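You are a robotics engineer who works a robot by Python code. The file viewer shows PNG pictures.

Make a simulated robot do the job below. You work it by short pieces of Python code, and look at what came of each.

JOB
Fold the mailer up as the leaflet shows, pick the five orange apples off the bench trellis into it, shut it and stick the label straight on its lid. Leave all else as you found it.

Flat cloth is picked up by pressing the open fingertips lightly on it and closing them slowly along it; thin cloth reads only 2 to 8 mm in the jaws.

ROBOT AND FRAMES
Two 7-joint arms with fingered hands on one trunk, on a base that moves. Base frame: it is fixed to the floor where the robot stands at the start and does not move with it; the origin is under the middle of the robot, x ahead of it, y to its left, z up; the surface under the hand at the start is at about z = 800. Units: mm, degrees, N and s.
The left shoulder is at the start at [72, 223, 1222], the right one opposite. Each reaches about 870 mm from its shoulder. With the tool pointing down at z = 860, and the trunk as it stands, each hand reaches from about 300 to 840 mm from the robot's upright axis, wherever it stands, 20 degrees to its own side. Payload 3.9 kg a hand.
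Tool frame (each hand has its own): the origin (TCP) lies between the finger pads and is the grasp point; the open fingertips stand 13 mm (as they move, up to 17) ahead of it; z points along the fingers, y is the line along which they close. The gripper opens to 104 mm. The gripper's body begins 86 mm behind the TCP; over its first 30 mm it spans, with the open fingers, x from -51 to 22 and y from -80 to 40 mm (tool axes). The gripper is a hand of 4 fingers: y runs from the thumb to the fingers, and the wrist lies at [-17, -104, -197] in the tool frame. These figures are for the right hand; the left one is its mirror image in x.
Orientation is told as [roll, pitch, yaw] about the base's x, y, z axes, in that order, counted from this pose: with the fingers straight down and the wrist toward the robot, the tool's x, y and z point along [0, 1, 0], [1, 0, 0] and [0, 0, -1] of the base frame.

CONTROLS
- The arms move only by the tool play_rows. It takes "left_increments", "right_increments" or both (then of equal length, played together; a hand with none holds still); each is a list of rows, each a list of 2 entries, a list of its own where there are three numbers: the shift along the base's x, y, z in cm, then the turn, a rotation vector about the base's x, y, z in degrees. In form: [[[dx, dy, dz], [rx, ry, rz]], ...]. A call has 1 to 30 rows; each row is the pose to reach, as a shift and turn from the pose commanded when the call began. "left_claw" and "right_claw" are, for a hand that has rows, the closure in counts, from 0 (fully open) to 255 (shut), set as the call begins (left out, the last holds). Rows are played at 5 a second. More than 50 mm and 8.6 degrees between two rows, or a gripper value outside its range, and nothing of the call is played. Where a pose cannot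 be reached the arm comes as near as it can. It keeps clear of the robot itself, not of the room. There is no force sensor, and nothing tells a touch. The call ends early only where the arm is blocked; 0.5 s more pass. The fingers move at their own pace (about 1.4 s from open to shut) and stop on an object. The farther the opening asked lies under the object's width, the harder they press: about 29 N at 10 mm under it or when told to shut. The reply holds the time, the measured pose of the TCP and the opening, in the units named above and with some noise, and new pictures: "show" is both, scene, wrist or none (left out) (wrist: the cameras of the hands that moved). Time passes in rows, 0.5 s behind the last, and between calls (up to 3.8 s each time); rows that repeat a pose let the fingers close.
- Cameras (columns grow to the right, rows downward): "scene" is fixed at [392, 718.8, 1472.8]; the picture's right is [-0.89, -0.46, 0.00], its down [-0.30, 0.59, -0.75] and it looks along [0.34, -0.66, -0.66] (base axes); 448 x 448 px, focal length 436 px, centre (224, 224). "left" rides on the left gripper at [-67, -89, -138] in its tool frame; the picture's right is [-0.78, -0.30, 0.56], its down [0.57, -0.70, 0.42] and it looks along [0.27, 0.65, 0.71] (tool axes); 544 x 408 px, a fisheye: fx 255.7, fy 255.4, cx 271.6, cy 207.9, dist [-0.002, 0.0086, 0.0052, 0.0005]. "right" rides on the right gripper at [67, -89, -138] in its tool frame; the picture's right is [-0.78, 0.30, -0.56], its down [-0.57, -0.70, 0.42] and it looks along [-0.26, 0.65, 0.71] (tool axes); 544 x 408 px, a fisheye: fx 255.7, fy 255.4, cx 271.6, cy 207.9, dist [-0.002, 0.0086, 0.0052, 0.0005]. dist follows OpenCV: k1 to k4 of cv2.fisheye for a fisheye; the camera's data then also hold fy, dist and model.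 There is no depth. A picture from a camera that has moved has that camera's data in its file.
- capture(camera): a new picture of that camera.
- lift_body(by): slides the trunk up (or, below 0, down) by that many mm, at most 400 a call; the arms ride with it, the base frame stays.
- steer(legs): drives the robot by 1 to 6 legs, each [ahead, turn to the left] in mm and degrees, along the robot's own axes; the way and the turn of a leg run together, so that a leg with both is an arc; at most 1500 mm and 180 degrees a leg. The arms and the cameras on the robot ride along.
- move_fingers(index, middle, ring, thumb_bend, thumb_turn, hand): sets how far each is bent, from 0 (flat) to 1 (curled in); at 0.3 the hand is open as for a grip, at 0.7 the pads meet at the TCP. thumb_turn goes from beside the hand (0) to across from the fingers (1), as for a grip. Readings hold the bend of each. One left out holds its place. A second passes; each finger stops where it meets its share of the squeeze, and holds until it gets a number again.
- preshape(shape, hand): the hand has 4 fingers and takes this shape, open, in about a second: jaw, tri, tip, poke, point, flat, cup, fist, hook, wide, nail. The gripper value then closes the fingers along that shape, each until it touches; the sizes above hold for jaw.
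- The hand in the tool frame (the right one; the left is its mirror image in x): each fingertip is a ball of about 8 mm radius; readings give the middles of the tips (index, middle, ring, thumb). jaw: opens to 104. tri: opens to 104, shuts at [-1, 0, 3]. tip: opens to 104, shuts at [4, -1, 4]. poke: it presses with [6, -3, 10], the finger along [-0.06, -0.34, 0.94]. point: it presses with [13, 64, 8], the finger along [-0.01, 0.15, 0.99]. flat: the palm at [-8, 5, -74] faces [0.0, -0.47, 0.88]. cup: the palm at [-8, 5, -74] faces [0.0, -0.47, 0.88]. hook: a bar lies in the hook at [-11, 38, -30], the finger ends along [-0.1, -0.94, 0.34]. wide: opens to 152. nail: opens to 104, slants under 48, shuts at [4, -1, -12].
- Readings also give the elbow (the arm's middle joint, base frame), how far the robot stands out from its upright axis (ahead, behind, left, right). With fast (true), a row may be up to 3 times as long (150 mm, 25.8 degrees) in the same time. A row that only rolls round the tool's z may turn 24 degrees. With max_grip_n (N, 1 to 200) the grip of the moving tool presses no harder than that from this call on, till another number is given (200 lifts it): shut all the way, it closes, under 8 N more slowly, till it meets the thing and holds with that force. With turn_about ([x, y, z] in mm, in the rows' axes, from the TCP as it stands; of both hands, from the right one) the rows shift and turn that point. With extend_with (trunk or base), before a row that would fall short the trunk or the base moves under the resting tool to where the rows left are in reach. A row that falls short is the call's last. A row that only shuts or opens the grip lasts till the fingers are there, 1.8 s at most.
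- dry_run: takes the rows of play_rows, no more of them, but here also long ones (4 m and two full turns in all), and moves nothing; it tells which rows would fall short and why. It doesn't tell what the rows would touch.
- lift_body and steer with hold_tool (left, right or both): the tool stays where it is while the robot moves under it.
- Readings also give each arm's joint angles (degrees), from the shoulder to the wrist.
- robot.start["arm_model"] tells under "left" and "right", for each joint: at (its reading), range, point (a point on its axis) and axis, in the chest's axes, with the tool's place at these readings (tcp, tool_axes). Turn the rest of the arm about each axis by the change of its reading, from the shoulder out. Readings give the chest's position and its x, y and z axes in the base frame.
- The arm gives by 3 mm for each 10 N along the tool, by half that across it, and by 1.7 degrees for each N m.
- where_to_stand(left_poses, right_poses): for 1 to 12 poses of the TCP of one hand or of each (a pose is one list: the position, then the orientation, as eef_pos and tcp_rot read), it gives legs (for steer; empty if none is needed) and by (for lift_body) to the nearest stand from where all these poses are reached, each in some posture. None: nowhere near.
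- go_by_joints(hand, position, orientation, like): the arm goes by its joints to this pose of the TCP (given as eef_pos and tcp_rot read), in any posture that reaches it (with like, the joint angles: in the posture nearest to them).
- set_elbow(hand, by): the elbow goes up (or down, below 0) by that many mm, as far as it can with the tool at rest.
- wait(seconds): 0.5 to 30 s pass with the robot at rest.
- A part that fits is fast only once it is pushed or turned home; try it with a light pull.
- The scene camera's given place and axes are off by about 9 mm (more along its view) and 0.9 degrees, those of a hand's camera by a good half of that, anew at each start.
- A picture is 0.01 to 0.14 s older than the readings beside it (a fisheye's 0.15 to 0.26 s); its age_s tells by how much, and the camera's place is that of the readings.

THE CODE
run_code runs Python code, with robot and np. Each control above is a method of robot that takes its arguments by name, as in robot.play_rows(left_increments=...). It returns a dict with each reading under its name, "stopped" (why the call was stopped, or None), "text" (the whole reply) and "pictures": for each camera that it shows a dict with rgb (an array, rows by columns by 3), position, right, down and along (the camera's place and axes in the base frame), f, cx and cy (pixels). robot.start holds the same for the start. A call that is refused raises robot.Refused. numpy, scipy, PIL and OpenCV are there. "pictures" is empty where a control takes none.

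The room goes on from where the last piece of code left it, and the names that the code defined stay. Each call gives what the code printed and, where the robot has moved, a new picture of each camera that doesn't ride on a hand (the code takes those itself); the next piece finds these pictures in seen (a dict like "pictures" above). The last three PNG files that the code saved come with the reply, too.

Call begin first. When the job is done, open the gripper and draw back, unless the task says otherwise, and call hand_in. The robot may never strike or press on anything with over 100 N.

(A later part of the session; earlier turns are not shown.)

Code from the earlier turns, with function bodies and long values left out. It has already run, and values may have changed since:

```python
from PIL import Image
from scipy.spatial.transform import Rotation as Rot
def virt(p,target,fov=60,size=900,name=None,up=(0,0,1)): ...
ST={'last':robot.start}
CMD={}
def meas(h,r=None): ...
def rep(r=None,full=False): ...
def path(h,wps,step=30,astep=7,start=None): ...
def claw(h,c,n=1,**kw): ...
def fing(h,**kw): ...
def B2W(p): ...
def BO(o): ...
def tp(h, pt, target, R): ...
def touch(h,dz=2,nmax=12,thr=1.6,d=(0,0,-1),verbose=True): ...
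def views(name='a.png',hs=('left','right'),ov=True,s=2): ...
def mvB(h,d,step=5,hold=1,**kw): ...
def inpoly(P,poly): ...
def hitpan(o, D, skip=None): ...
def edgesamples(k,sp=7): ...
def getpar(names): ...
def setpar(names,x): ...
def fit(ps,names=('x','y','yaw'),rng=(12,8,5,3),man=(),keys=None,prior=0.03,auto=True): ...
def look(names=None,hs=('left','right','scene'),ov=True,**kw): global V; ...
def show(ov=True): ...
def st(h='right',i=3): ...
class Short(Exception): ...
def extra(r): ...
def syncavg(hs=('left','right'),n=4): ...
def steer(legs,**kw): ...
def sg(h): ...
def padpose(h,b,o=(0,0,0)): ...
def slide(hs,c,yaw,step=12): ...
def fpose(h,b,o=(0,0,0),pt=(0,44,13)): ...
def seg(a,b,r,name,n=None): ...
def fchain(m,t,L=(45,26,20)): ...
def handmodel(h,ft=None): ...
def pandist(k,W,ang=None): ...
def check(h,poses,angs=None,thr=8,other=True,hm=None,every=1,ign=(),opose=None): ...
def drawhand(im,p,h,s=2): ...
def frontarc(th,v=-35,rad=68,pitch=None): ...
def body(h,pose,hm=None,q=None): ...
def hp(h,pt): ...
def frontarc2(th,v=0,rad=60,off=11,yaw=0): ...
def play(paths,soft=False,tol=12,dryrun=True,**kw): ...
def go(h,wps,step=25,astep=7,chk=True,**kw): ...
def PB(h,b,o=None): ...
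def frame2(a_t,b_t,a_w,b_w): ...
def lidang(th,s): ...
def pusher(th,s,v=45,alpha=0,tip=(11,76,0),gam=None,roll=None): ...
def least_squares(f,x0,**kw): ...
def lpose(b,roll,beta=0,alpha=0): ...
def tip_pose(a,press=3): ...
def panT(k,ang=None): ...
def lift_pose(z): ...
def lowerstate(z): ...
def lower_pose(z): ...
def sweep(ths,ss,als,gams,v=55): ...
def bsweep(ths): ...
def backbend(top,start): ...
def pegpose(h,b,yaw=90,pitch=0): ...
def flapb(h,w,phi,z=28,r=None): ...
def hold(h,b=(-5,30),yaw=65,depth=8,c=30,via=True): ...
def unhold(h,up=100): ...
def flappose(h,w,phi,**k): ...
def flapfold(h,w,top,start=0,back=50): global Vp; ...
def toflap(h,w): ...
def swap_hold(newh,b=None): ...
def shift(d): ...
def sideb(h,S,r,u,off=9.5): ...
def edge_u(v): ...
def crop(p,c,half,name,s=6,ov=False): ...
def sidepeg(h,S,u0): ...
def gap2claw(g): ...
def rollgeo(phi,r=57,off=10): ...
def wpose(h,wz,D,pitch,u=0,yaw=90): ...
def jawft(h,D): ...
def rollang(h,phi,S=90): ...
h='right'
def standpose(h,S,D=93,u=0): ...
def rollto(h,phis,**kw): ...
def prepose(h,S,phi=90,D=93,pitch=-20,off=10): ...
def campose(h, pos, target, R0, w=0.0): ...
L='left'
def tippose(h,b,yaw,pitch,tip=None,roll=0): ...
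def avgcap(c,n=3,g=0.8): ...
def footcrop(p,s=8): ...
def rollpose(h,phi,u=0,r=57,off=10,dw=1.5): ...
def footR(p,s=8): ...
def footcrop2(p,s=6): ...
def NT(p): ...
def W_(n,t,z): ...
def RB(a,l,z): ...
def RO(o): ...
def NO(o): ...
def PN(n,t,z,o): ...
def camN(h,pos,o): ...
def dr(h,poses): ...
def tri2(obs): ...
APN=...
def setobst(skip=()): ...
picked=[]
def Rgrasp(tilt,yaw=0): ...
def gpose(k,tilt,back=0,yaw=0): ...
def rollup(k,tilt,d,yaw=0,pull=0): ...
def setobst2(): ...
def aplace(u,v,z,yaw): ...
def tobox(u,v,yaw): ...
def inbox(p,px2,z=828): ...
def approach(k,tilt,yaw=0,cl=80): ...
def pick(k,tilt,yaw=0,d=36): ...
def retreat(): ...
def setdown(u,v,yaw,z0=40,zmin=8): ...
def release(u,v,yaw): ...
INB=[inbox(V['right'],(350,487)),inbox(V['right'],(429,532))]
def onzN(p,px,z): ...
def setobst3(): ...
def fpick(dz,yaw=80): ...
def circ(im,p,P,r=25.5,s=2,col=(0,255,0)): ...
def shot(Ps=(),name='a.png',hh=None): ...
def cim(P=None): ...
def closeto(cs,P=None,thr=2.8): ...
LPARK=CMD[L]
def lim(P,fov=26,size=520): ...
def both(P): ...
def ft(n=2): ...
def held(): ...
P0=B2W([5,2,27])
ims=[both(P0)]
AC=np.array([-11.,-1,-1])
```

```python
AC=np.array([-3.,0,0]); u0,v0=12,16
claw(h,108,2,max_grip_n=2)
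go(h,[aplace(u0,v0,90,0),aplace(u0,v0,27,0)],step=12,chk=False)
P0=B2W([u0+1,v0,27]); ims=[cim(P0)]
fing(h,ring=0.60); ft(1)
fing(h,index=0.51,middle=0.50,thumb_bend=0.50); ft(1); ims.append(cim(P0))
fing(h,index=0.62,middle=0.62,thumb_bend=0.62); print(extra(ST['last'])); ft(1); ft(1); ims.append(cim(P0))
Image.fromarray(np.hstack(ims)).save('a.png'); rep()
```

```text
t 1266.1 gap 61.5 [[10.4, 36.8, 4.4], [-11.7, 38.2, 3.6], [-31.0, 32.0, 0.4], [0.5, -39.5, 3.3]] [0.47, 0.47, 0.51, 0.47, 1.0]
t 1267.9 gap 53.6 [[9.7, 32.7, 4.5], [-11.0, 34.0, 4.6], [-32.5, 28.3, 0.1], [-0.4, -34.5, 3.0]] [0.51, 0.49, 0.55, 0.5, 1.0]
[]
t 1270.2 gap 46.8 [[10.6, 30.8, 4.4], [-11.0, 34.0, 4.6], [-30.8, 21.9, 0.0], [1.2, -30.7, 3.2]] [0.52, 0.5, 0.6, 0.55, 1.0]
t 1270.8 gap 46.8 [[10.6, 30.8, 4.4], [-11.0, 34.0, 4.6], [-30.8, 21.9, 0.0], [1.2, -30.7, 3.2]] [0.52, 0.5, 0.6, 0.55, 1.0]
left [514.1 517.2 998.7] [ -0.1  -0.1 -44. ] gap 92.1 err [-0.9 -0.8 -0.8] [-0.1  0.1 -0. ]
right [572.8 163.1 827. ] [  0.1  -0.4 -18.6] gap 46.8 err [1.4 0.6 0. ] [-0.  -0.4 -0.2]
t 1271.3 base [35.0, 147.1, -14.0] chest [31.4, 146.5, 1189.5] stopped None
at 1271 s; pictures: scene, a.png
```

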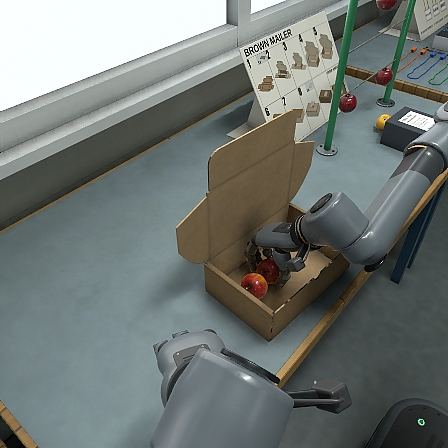

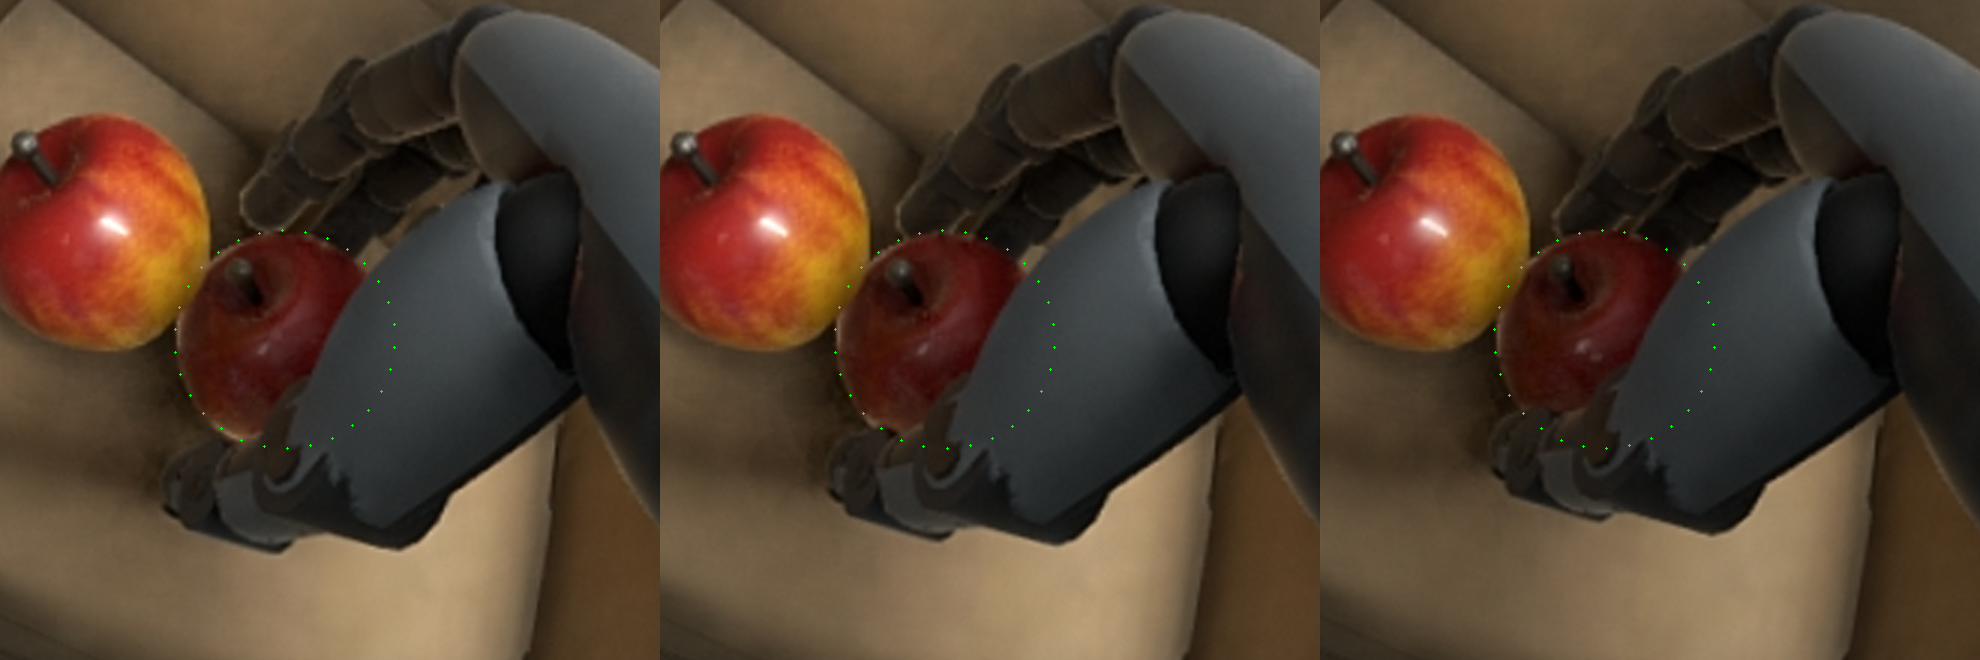

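```python
ft(4)
go(h,[aplace(u0-3,v0,42,0)],step=6,chk=False); ft(2); ims=[cim(held())]
play({h:[CMD[h]]},max_grip_n=6); ft(2); ft(2)
fing(h,index=0.62,middle=0.62,thumb_bend=0.62,ring=0.66); ft(2); ft(2); ims.append(cim(held()))
robot.wait(seconds=5); ft(2); ims.append(cim(held()))
Image.fromarray(np.hstack(ims)).save('a.png'); rep()
```

```text
t 1273.3 gap 46.8 [[10.6, 30.8, 4.4], [-11.0, 34.0, 4.6], [-30.8, 21.9, 0.0], [1.2, -30.7, 3.2]] [0.52, 0.5, 0.6, 0.55, 1.0]
t 1275.3 gap 46.8 [[10.6, 30.8, 4.4], [-11.0, 34.0, 4.6], [-30.8, 21.9, 0.0], [1.2, -30.7, 3.2]] [0.52, 0.5, 0.6, 0.55, 1.0]
t 1277.0 gap 46.8 [[10.6, 30.8, 4.4], [-11.0, 34.0, 4.6], [-30.8, 21.9, 0.0], [1.2, -30.7, 3.2]] [0.52, 0.5, 0.6, 0.55, 1.0]
t 1278.0 gap 46.8 [[10.6, 30.8, 4.4], [-11.0, 34.0, 4.6], [-30.8, 21.9, 0.0], [1.2, -30.7, 3.2]] [0.52, 0.5, 0.6, 0.55, 1.0]
t 1279.9 gap 45.5 [[10.3, 30.5, 5.1], [-11.3, 33.9, 5.3], [-31.0, 19.0, 0.6], [2.2, -28.9, 2.9]] [0.51, 0.5, 0.62, 0.56, 0.99]
t 1281.0 gap 45.5 [[10.3, 30.5, 5.1], [-11.3, 33.9, 5.3], [-31.0, 19.0, 0.6], [2.2, -28.9, 2.9]] [0.51, 0.5, 0.62, 0.56, 0.99]
t 1287.5 gap 45.5 [[10.3, 30.5, 5.1], [-11.3, 33.9, 5.3], [-31.0, 19.0, 0.6], [2.2, -28.9, 2.9]] [0.51, 0.5, 0.62, 0.56, 0.99]
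left [514.2 517.2 998.7] [ -0.1  -0.1 -44. ] gap 92.1 err [-0.8 -0.8 -0.8] [-0.1  0.1 -0. ]
right [570.7 162.8 843.2] [  0.1  -0.4 -18.6] gap 45.5 err [ 2.1 -0.6  1.2] [-0.  -0.4 -0.2]
t 1288.0 base [35.0, 147.1, -14.0] chest [31.4, 146.5, 1189.5] stopped None
at 1288 s; pictures: scene, a.png
```

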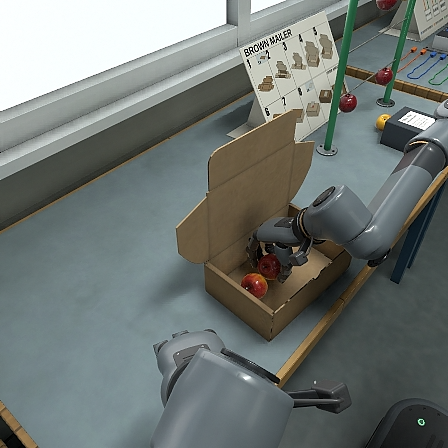

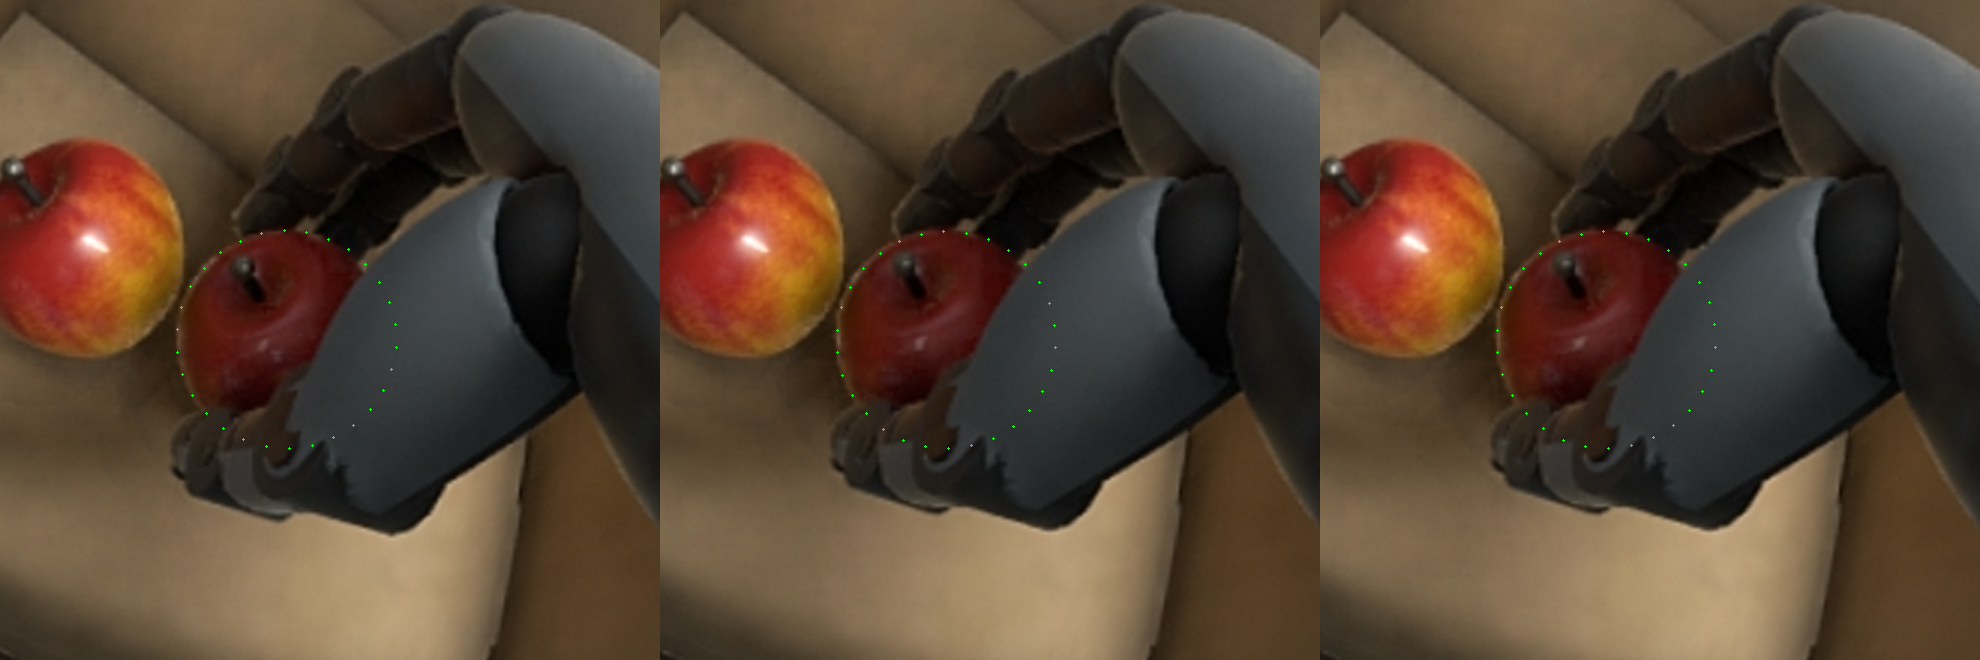

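```python
go(h,[aplace(u0,v0,35,0),aplace(u0,v0,26.3,0)],step=4,chk=False)
claw(h,130,2,max_grip_n=7); claw(h,108,2)
mvB(h,[0,0,45],step=8,hold=0); go(h,[aplace(-15,0,150,0)],step=20)
pr,_=shot([B2W(b) for b in INB],'b.png')
k='TR'; tilt=0; yaw=-14; AC=np.array([-1.5,0,0]); setobst(picked); claw(h,98,2)
w=path(h,[PN(480,0,1000,[0,0,0]),PN(490,-300,1090,[10,0,-45]),gpose(k,tilt,130,yaw)],28,7); check(h,w); play({h:w})
TRV=[]
for off in ([0,0,0],[0,70,10],[0,-45,-20]):
    g=gpose(k,tilt,110,yaw); go(h,[(g[0]+W_(*off),g[1])],step=20); TRV.append(avgcap(h,2))
go(h,[gpose(k,tilt,60,yaw)],step=15); TRV.append(avgcap(h,2))
ims=[]
for p in TRV:
    v=virt(p,W_(*APN[k]),24,480); im=v['rgb'].copy(); circ(im,v,W_(*APN[k]),r=25,s=1); circ(im,v,W_(*APN[k])+[0,0,27],r=3,s=1); ims.append(im)
Image.fromarray(np.vstack([np.hstack(ims[:2]),np.hstack(ims[2:])])).save('a.png'); rep()
```

```text
check right 5 {} q [  69.   18.  -74.  106.   34. -100.   99.]
check right 37 {} q [ 15.  16.  32. 106. -31. -43. 119.]
check right 1 {} q [  8.  31.  22. 101. -31. -47. 140.]
check right 4 {} q [  8.  27.  15. 110. -36. -56. 140.]
check right 6 {} q [  8.  33.  25.  94. -30. -40. 142.]
check right 5 {} q [ 16.  33.  19.  89. -34. -44. 143.]
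left [514.1 517.  998.8] [ -0.1  -0.1 -44. ] gap 92.1 err [-0.9 -1.  -0.8] [-0.1  0.1 -0. ]
right [ 483.5 -629.1 1157.6] [  90.3    0.2 -118.1] gap 62.3 err [1.6 0.2 0.1] [ 0.  -0.4 -0.1]
t 1311.3 base [35.0, 147.1, -14.0] chest [30.7, 145.4, 1189.3] stopped None
at 1311 s; pictures: scene, b.png, a.png
```

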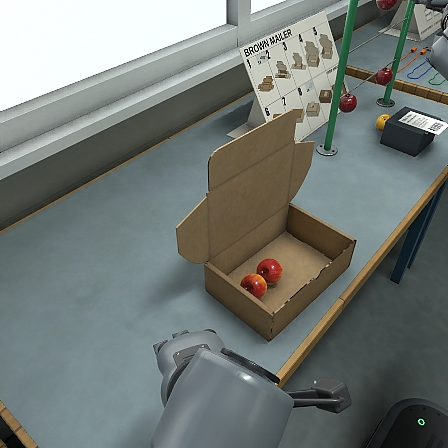

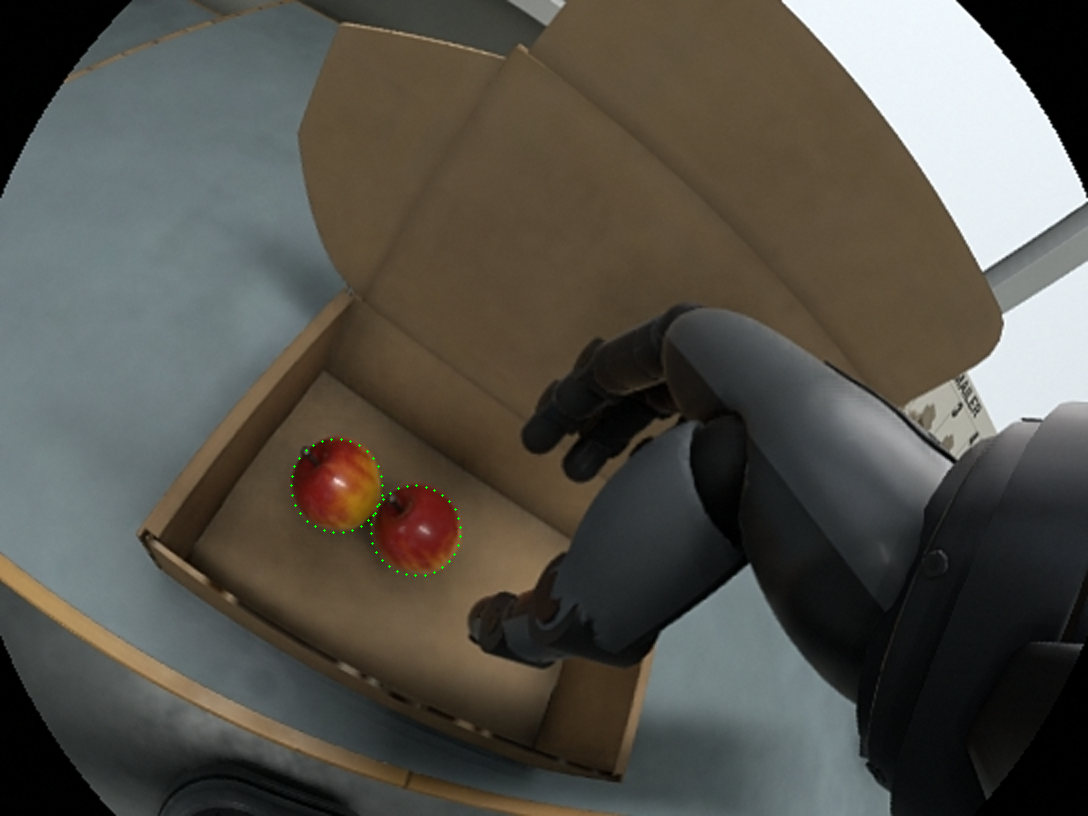

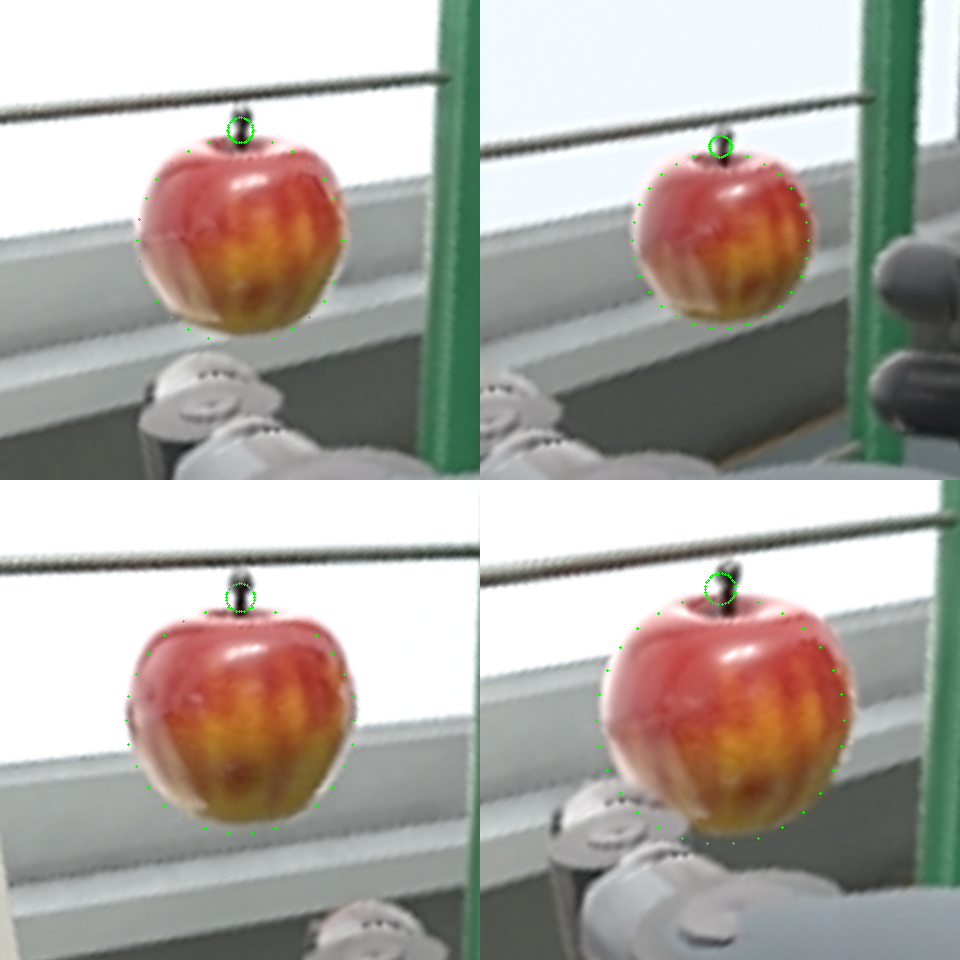

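```python
APN['TR']=(677.5,-509.3,1157.5); setobst(picked+[k]); PA=W_(*APN[k])
g=gpose(k,tilt,0,yaw); go(h,[(g[0]-[1.4,0.2,0],g[1])],step=6)
rs=[robot.wait(seconds=0.5) for i in range(3)]; ST['last']=rs[-1]
m=meas(h); print('apple in tool',np.round(m[1].T@(PA-np.mean([r['right_eef_pos'] for r in rs],0)),1))
ims=[cim(PA)]
play({h:[CMD[h]]},max_grip_n=3)
fing(h,ring=0.615); ft(1)
for i in range(3):
    if ST['last']['right_bend'][2]<0.6: fing(h,ring=0.615); ft(1)
ims.append(cim(PA))
Image.fromarray(np.hstack(ims)).save('a.png'); rep()
```

```text
check right 10 {'wire1190/thumbtip': (22.7, 6), 'post/middletip': (20.6, 8), 'wire1190/indextip': (13.1, 9), 'post/middle3': (16.9, 9)} q [ 27.  35.  16.  73. -39. -39. 148.]
apple in tool [-1.6 -0.6 -0.3]
t 1317.7 gap 65.3 [[9.9, 38.7, 3.3], [-11.8, 38.5, 4.1], [-31.6, 29.7, 1.0], [-0.2, -40.0, 3.3]] [0.46, 0.46, 0.54, 0.46, 0.99]
t 1319.5 gap 65.3 [[9.9, 38.7, 3.3], [-11.8, 38.5, 4.1], [-31.0, 19.7, 1.2], [-0.2, -40.0, 3.3]] [0.46, 0.46, 0.61, 0.47, 0.99]
left [514.1 517.  998.8] [ -0.1  -0.1 -44. ] gap 92.1 err [-0.9 -1.  -0.8] [-0.1  0.1 -0. ]
right [ 534.1 -658.8 1159.1] [  90.2    0.1 -118.1] gap 65.3 err [ 1.3 -0.5  0.1] [-0.  -0.2 -0.1]
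t 1320.0 base [35.0, 147.1, -14.0] chest [31.6, 145.0, 1190.4] stopped None
at 1320 s; pictures: scene, a.png
```

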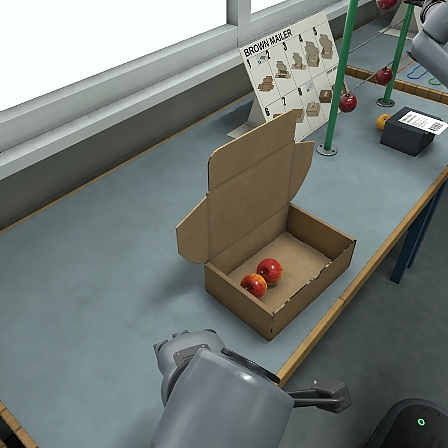

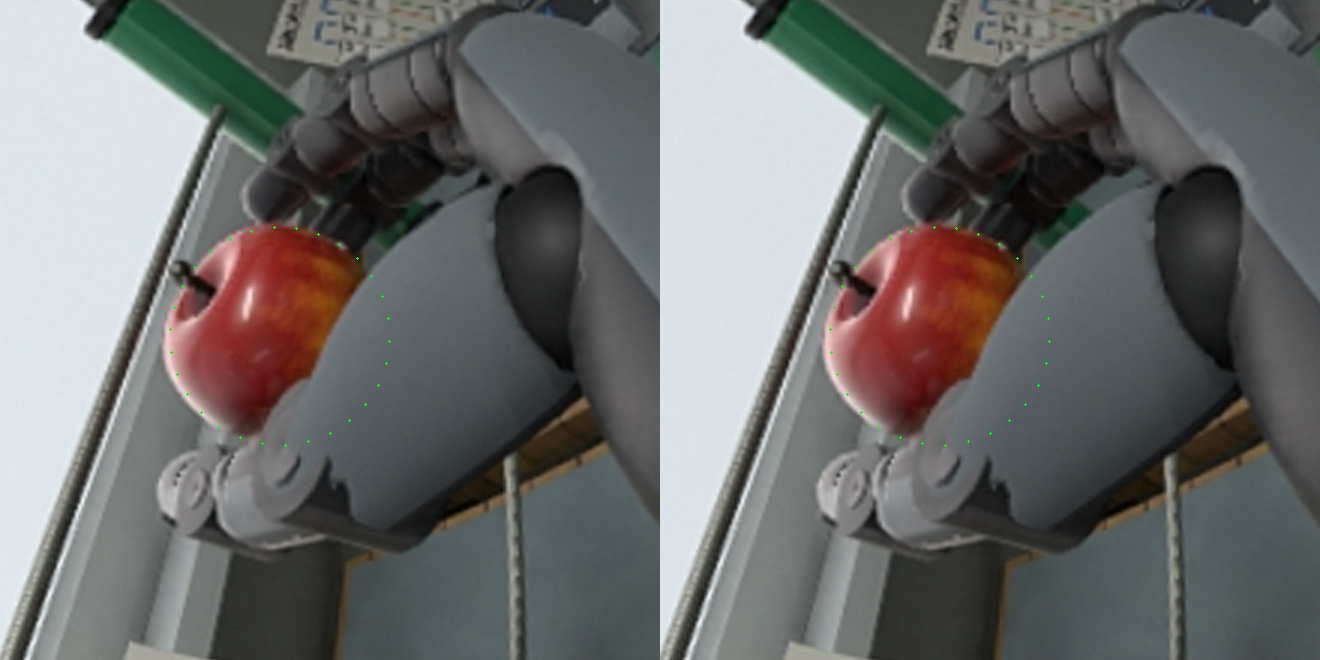

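```python
play({h:[CMD[h]]},max_grip_n=2)
fing(h,index=0.505,middle=0.505,thumb_bend=0.495,ring=0.63); ft(1)
fing(h,index=0.505,middle=0.505,thumb_bend=0.495,ring=0.63); ft(1)
ims=[cim(PA)]
fing(h,index=0.62,middle=0.62,thumb_bend=0.62); ft(1); ft(2); ims.append(cim(PA))
Image.fromarray(np.hstack(ims)).save('a.png'); rep()
```

```text
t 1321.8 gap 56.2 [[9.3, 33.2, 4.2], [-12.0, 33.4, 4.0], [-30.8, 18.8, 0.7], [0.3, -37.5, 2.9]] [0.5, 0.5, 0.62, 0.5, 1.0]
t 1323.2 gap 56.2 [[9.3, 33.2, 4.2], [-12.0, 33.4, 4.0], [-30.8, 18.8, 0.7], [0.3, -37.5, 2.9]] [0.5, 0.5, 0.62, 0.5, 1.0]
t 1325.5 gap 48.8 [[9.6, 31.5, 3.7], [-10.8, 32.0, 4.1], [-30.8, 18.4, 0.5], [2.0, -30.4, 3.0]] [0.51, 0.52, 0.63, 0.53, 0.99]
t 1326.5 gap 48.8 [[9.6, 31.5, 3.7], [-10.8, 32.0, 4.1], [-30.8, 18.4, 0.5], [2.0, -30.4, 3.0]] [0.51, 0.52, 0.63, 0.53, 0.99]
left [514.2 517.  998.7] [ -0.1  -0.1 -44. ] gap 92.1 err [-0.8 -1.  -0.8] [-0.1  0.1 -0. ]
right [ 535.6 -658.6 1159.3] [  90.1    0.  -118.1] gap 48.8 err [ 2.8 -0.3  0.3] [-0.  -0.1 -0.1]
t 1327.0 base [35.0, 147.1, -14.0] chest [31.7, 145.0, 1190.4] stopped None
at 1327 s; pictures: scene, a.png
```

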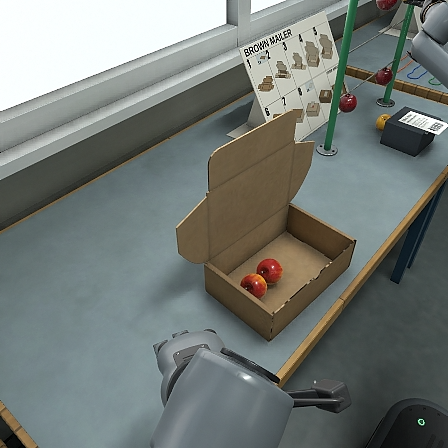

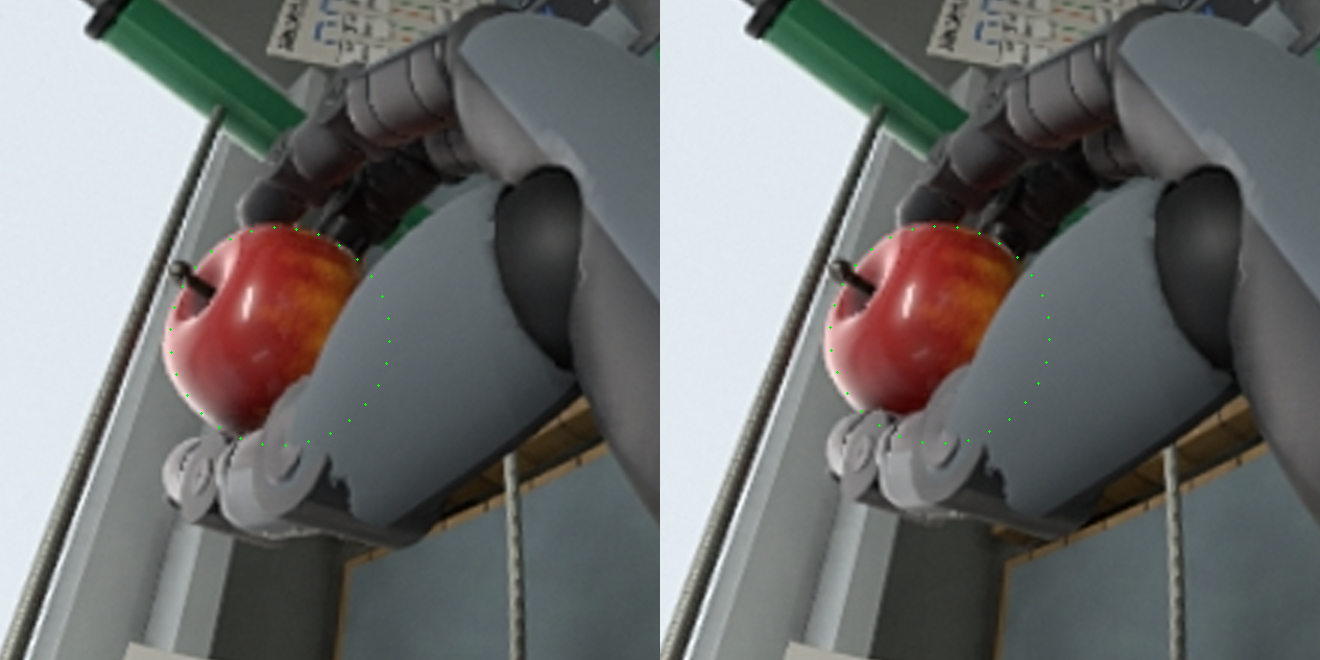

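```python
play({h:[CMD[h]]},max_grip_n=5)
fing(h,index=0.62,middle=0.62,thumb_bend=0.62,ring=0.665); ft(1); ft(2)
ims=[cim(PA)]
G0=CMD[h]; KN=W_(*APN[k])+[0,0,29.5]-[1.4,0.2,0]; ax=-G0[1][:,1]
def roll(d,pull=0):
    Rr=Rot.from_rotvec(ax*d,degrees=True).as_matrix(); R=Rr@G0[1]; return (KN+Rr@(G0[0]-KN)-pull*R[:,0],R)
print(np.round(roll(30)[1][:,2],2), np.round(NT(roll(30)[0]),1))
go(h,[roll(4),roll(8)],step=3,astep=1.5); ft(1); ims.append(cim(held()))
go(h,[roll(12),roll(16)],step=3,astep=1.5); ft(1); ims.append(cim(held()))
Image.fromarray(np.hstack(ims)).save('a.png'); rep()
```

```text
t 1329.1 gap 46.8 [[8.9, 29.4, 4.5], [-11.6, 27.9, 5.0], [-31.2, 15.4, 1.1], [3.2, -32.0, 4.7]] [0.52, 0.53, 0.64, 0.54, 0.98]
t 1330.1 gap 46.8 [[8.9, 29.4, 4.5], [-11.6, 27.9, 5.0], [-31.2, 15.4, 1.1], [3.2, -32.0, 4.7]] [0.52, 0.53, 0.64, 0.54, 0.98]
[ 0.8 -0.4 -0.5] [ 662.6 -506.4 1162.8]
check right 6 {'post/middle2': (23.1, 0), 'wire1190/indextip': (13.2, 0)} q [ 27.  38.  15.  77. -27. -48. 135.]
t 1333.3 gap 46.5 [[8.9, 29.4, 4.5], [-11.6, 27.9, 5.0], [-31.2, 15.4, 1.1], [3.2, -32.0, 4.7]] [0.52, 0.53, 0.64, 0.54, 0.98]
check right 6 {'wire1190/indextip': (14.3, 0)} q [ 29.  40.  14.  79. -19. -57. 125.]
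t 1335.8 gap 46.5 [[8.9, 29.4, 4.5], [-11.6, 27.9, 5.0], [-31.2, 15.4, 1.1], [2.7, -31.9, 3.5]] [0.52, 0.53, 0.64, 0.54, 0.99]
left [514.4 517.  999.1] [  0.   -0.1 -44. ] gap 92.1 err [-0.6 -1.  -0.4] [-0. -0.  0.]
right [ 527.7 -654.6 1160.5] [  74.1    0.2 -118.2] gap 46.5 err [1.7 0.1 0.4] [ 0.1 -0.2 -0.2]
t 1336.3 base [35.0, 147.1, -14.0] chest [31.6, 145.1, 1190.3] stopped None
at 1336 s; pictures: scene, a.png
```

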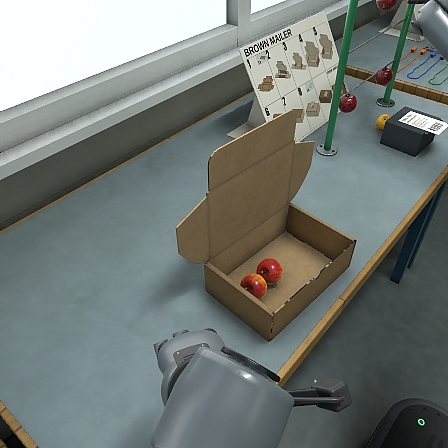

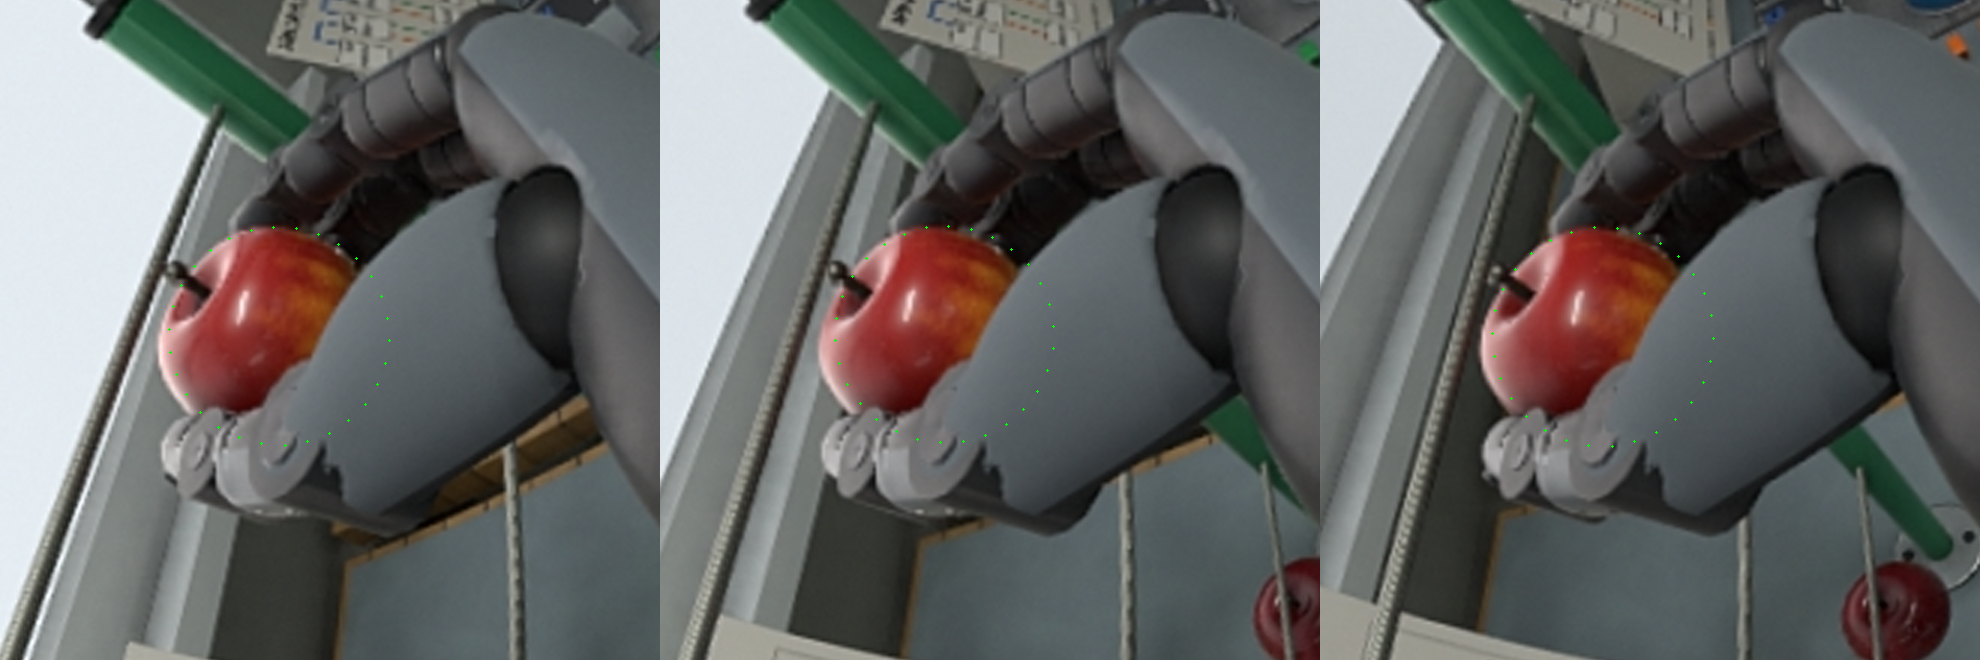

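```python
ims=[]
go(h,[roll(20),roll(26)],step=3,astep=2,chk=False); ft(1); ims.append(cim(held()))
go(h,[roll(26,3)],step=1,astep=2,chk=False); ft(1); ims.append(cim(held()))
go(h,[roll(26,7)],step=1,astep=2,chk=False); ft(1); ims.append(cim(held()))
Image.fromarray(np.hstack(ims)).save('a.png'); rep()
```

```text
t 1338.1 gap 46.5 [[8.9, 29.4, 4.5], [-11.6, 27.9, 5.0], [-31.2, 15.4, 1.1], [2.7, -31.9, 3.5]] [0.52, 0.53, 0.64, 0.54, 0.99]
t 1340.4 gap 46.5 [[8.9, 29.4, 4.5], [-11.6, 27.9, 5.0], [-31.5, 14.1, 0.6], [3.2, -31.4, 4.4]] [0.52, 0.53, 0.65, 0.54, 0.99]
t 1342.7 gap 46.5 [[8.9, 29.4, 4.5], [-11.6, 27.9, 5.0], [-31.5, 14.1, 0.6], [3.2, -31.4, 4.4]] [0.52, 0.53, 0.65, 0.54, 0.99]
left [514.2 517.5 998.9] [ -0.1  -0.1 -44. ] gap 92.1 err [-0.8 -0.5 -0.6] [-0.1  0.1 -0. ]
right [ 519.7 -651.3 1155.9] [  63.9    0.  -118.3] gap 46.5 err [ 0.5 -0.2  0.4] [ 0.   0.1 -0.3]
t 1343.2 base [35.0, 147.1, -14.0] chest [30.3, 145.3, 1188.5] stopped None
at 1343 s; pictures: scene, a.png
```

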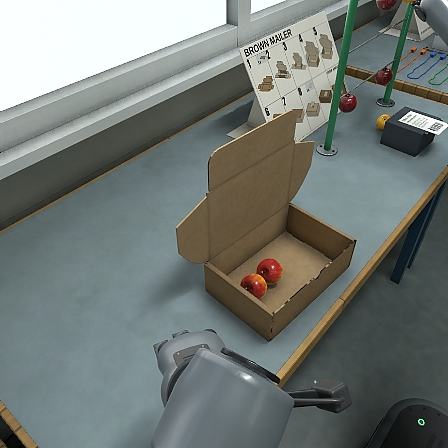

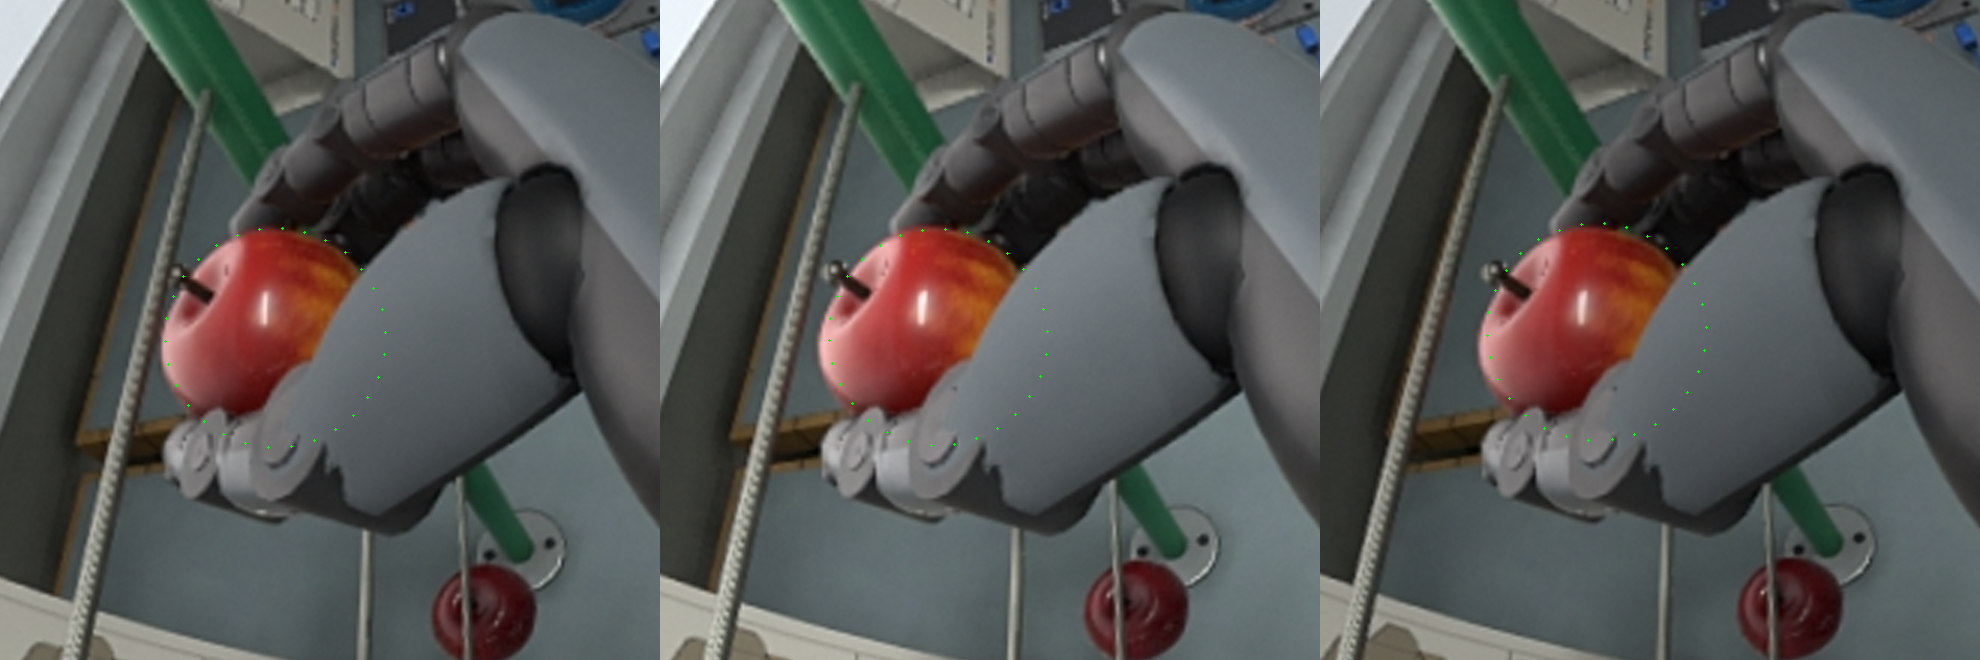

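```python
picked.append('TR'); setobst2(); AC=np.array([-0.5,-1,0.5])
p_,R_=CMD[h]
w=path(h,[roll(26,14),(p_+W_(-90,20,0),R_),PN(520,-300,1040,[15,0,-45]),PN(490,-60,980,[0,0,-5])],16,4.5); check(h,w); play({h:w}); ft(1)
ims=[cim(held())]
u0,v0=10,-37
w=path(h,[aplace(0,v0,140,0),aplace(u0,v0,70,0)],16,4.5); check(h,w,thr=10); play({h:w}); ft(1); ims.append(cim(held()))
Image.fromarray(np.hstack(ims)).save('a.png'); rep()
```

```text
check right 40 {} q [ 16.  51. -22. 138.  29. -96.  56.]
t 1353.1 gap 46.6 [[8.9, 29.4, 4.5], [-11.6, 27.9, 5.0], [-31.5, 14.1, 0.6], [3.2, -31.4, 4.4]] [0.52, 0.53, 0.65, 0.54, 0.98]
check right 25 {} q [ 45.  14. -66. 100.   9. -95.  81.]
t 1359.5 gap 46.6 [[8.9, 29.4, 4.5], [-11.6, 27.9, 5.0], [-31.5, 14.1, 0.6], [3.2, -31.4, 4.4]] [0.52, 0.53, 0.65, 0.54, 0.99]
left [513.8 518.1 999. ] [ -0.1  -0.1 -44. ] gap 92.1 err [-1.2  0.1 -0.5] [-0.1  0.1 -0. ]
right [556.5 111.1 871.1] [  0.3  -0.1 -18.3] gap 46.6 err [3.5 1.  0.6] [ 0.3 -0.2  0.1]
t 1360.0 base [35.0, 147.1, -14.0] chest [30.2, 145.8, 1188.9] stopped None
at 1360 s; pictures: scene, a.png
```

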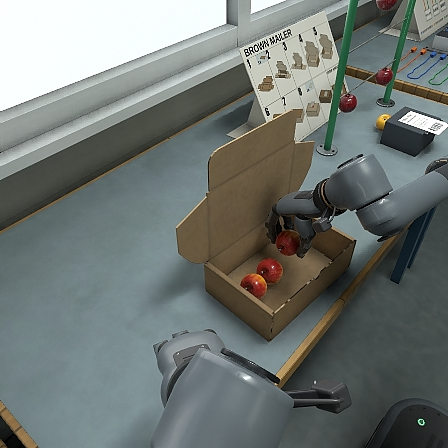

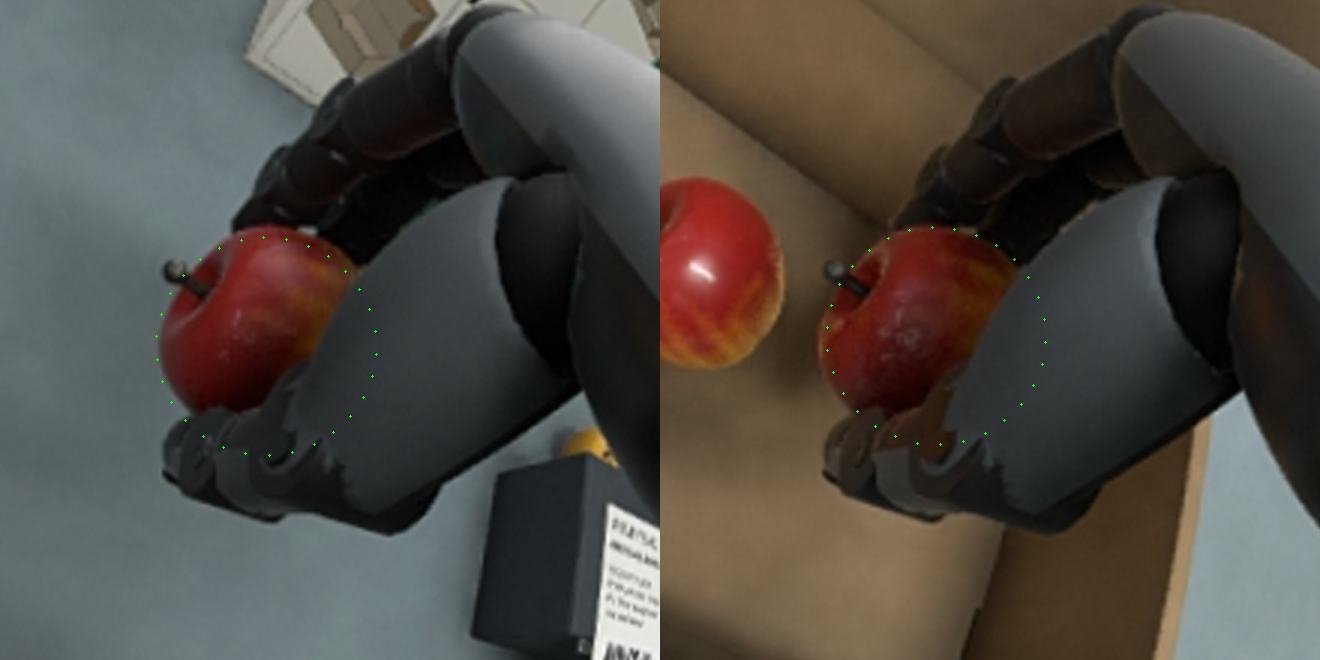

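```python
u0,v0=10,-43
go(h,[aplace(u0,v0,40,0)],step=8,chk=False); go(h,[aplace(u0,v0,27,0)],step=3,chk=False); rep(); ft(1)
claw(h,130,2,max_grip_n=7); claw(h,110,2)
mvB(h,[0,0,45],step=8,hold=0); go(h,[aplace(-15,-20,150,0)],step=20)
INB.append(np.array([u0,v0,28.]))
pr,_=shot([B2W(b) for b in INB],'a.png')
```

```text
left [513.8 518.1 999. ] [ -0.1  -0.1 -44. ] gap 92.1 err [-1.2  0.1 -0.5] [-0.1  0.1 -0. ]
right [553.9 105.1 828.8] [  0.4  -0.1 -18.2] gap 46.6 err [2.8 0.7 1.3] [ 0.3 -0.2  0.2]
t 1362.6 base [35.0, 147.1, -14.0] chest [30.2, 145.8, 1188.9] stopped None
t 1363.1 gap 46.6 [[8.9, 29.4, 4.5], [-11.6, 27.9, 5.0], [-31.5, 14.1, 0.6], [3.2, -31.4, 4.4]] [0.52, 0.53, 0.65, 0.54, 0.99]
check right 5 {} q [  49.    9.  -61.  105.   12. -108.   80.]
at 1369 s; pictures: scene, a.png
```

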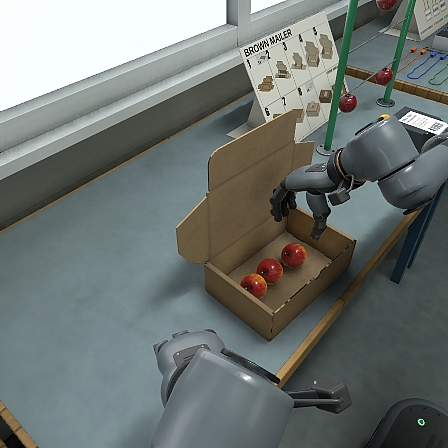

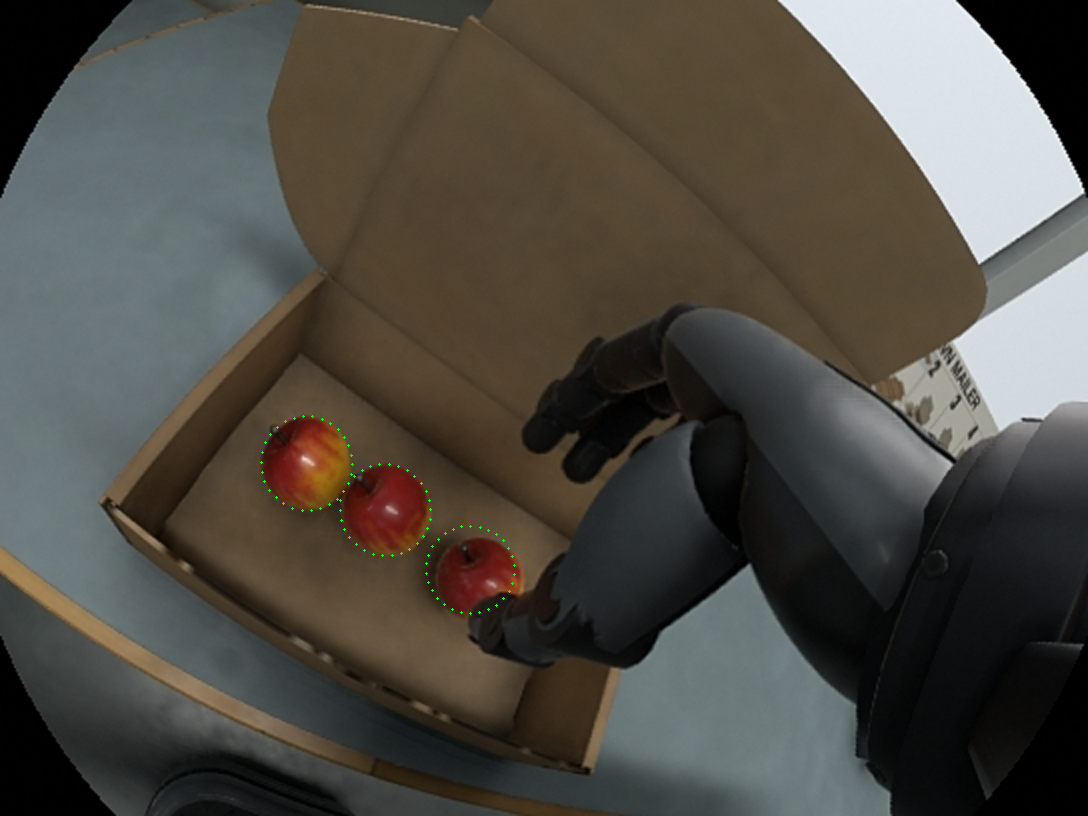

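```python
INB[2]=inbox(pr,(479,578)); print(INB)
go(h,[PN(400,-80,1000,[0,0,20])],step=25)
go(L,[(CMD[L][0]-W_(110,0,0),CMD[L][1])],step=25)
steer([[120,0]]); rep(full=True)
setobst3(); AC=np.array([-6.,0,-1])
for yaw in (70,80):
    w=path(h,[PN(540,-300,980,[0,0,50]),fpick(110,yaw),fpick(60,yaw),fpick(0,yaw)],20,6); check(h,w); print(len(w),dr(h,w[:30]))
```

```text
[array([ 9.5, 67.3, 28. ]), array([13.1, 16.7, 28. ]), array([  8. , -50.1,  28. ])]
check right 15 {'IK': (-33.9, 14)} q [   9.  -21.    1.  142.  -13. -113.  -30.]
DRY 0 right hand would fall short: row 13, 14, 15 (row 13: the arm would meet the robot's body; short by 26.0 mm and 2.0 degrees; another posture of the arm reaches the last pose; with extend_with the robot looks for a place from which the rows are in reach)
right fingertips at the last pose, as now bent (base frame): [[406.0, -160.0, 997.0], [408.0, -181.0, 997.0], [411.0, -203.0, 1001.0], [333.0, -178.0, 997.0]]
Traceback (most recent call last):
  File "code189", line 2, in <module>
    go(h,[PN(400,-80,1000,[0,0,20])],step=25)
    ~~^^^^^^^^^^^^^^^^^^^^^^^^^^^^^^^^^^^^^^^
  File "code44", line 29, in go
    return play({h:w},**kw)
  File "code44", line 12, in play
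    raise Short()
Short
at 1369 s; pictures: scene
```

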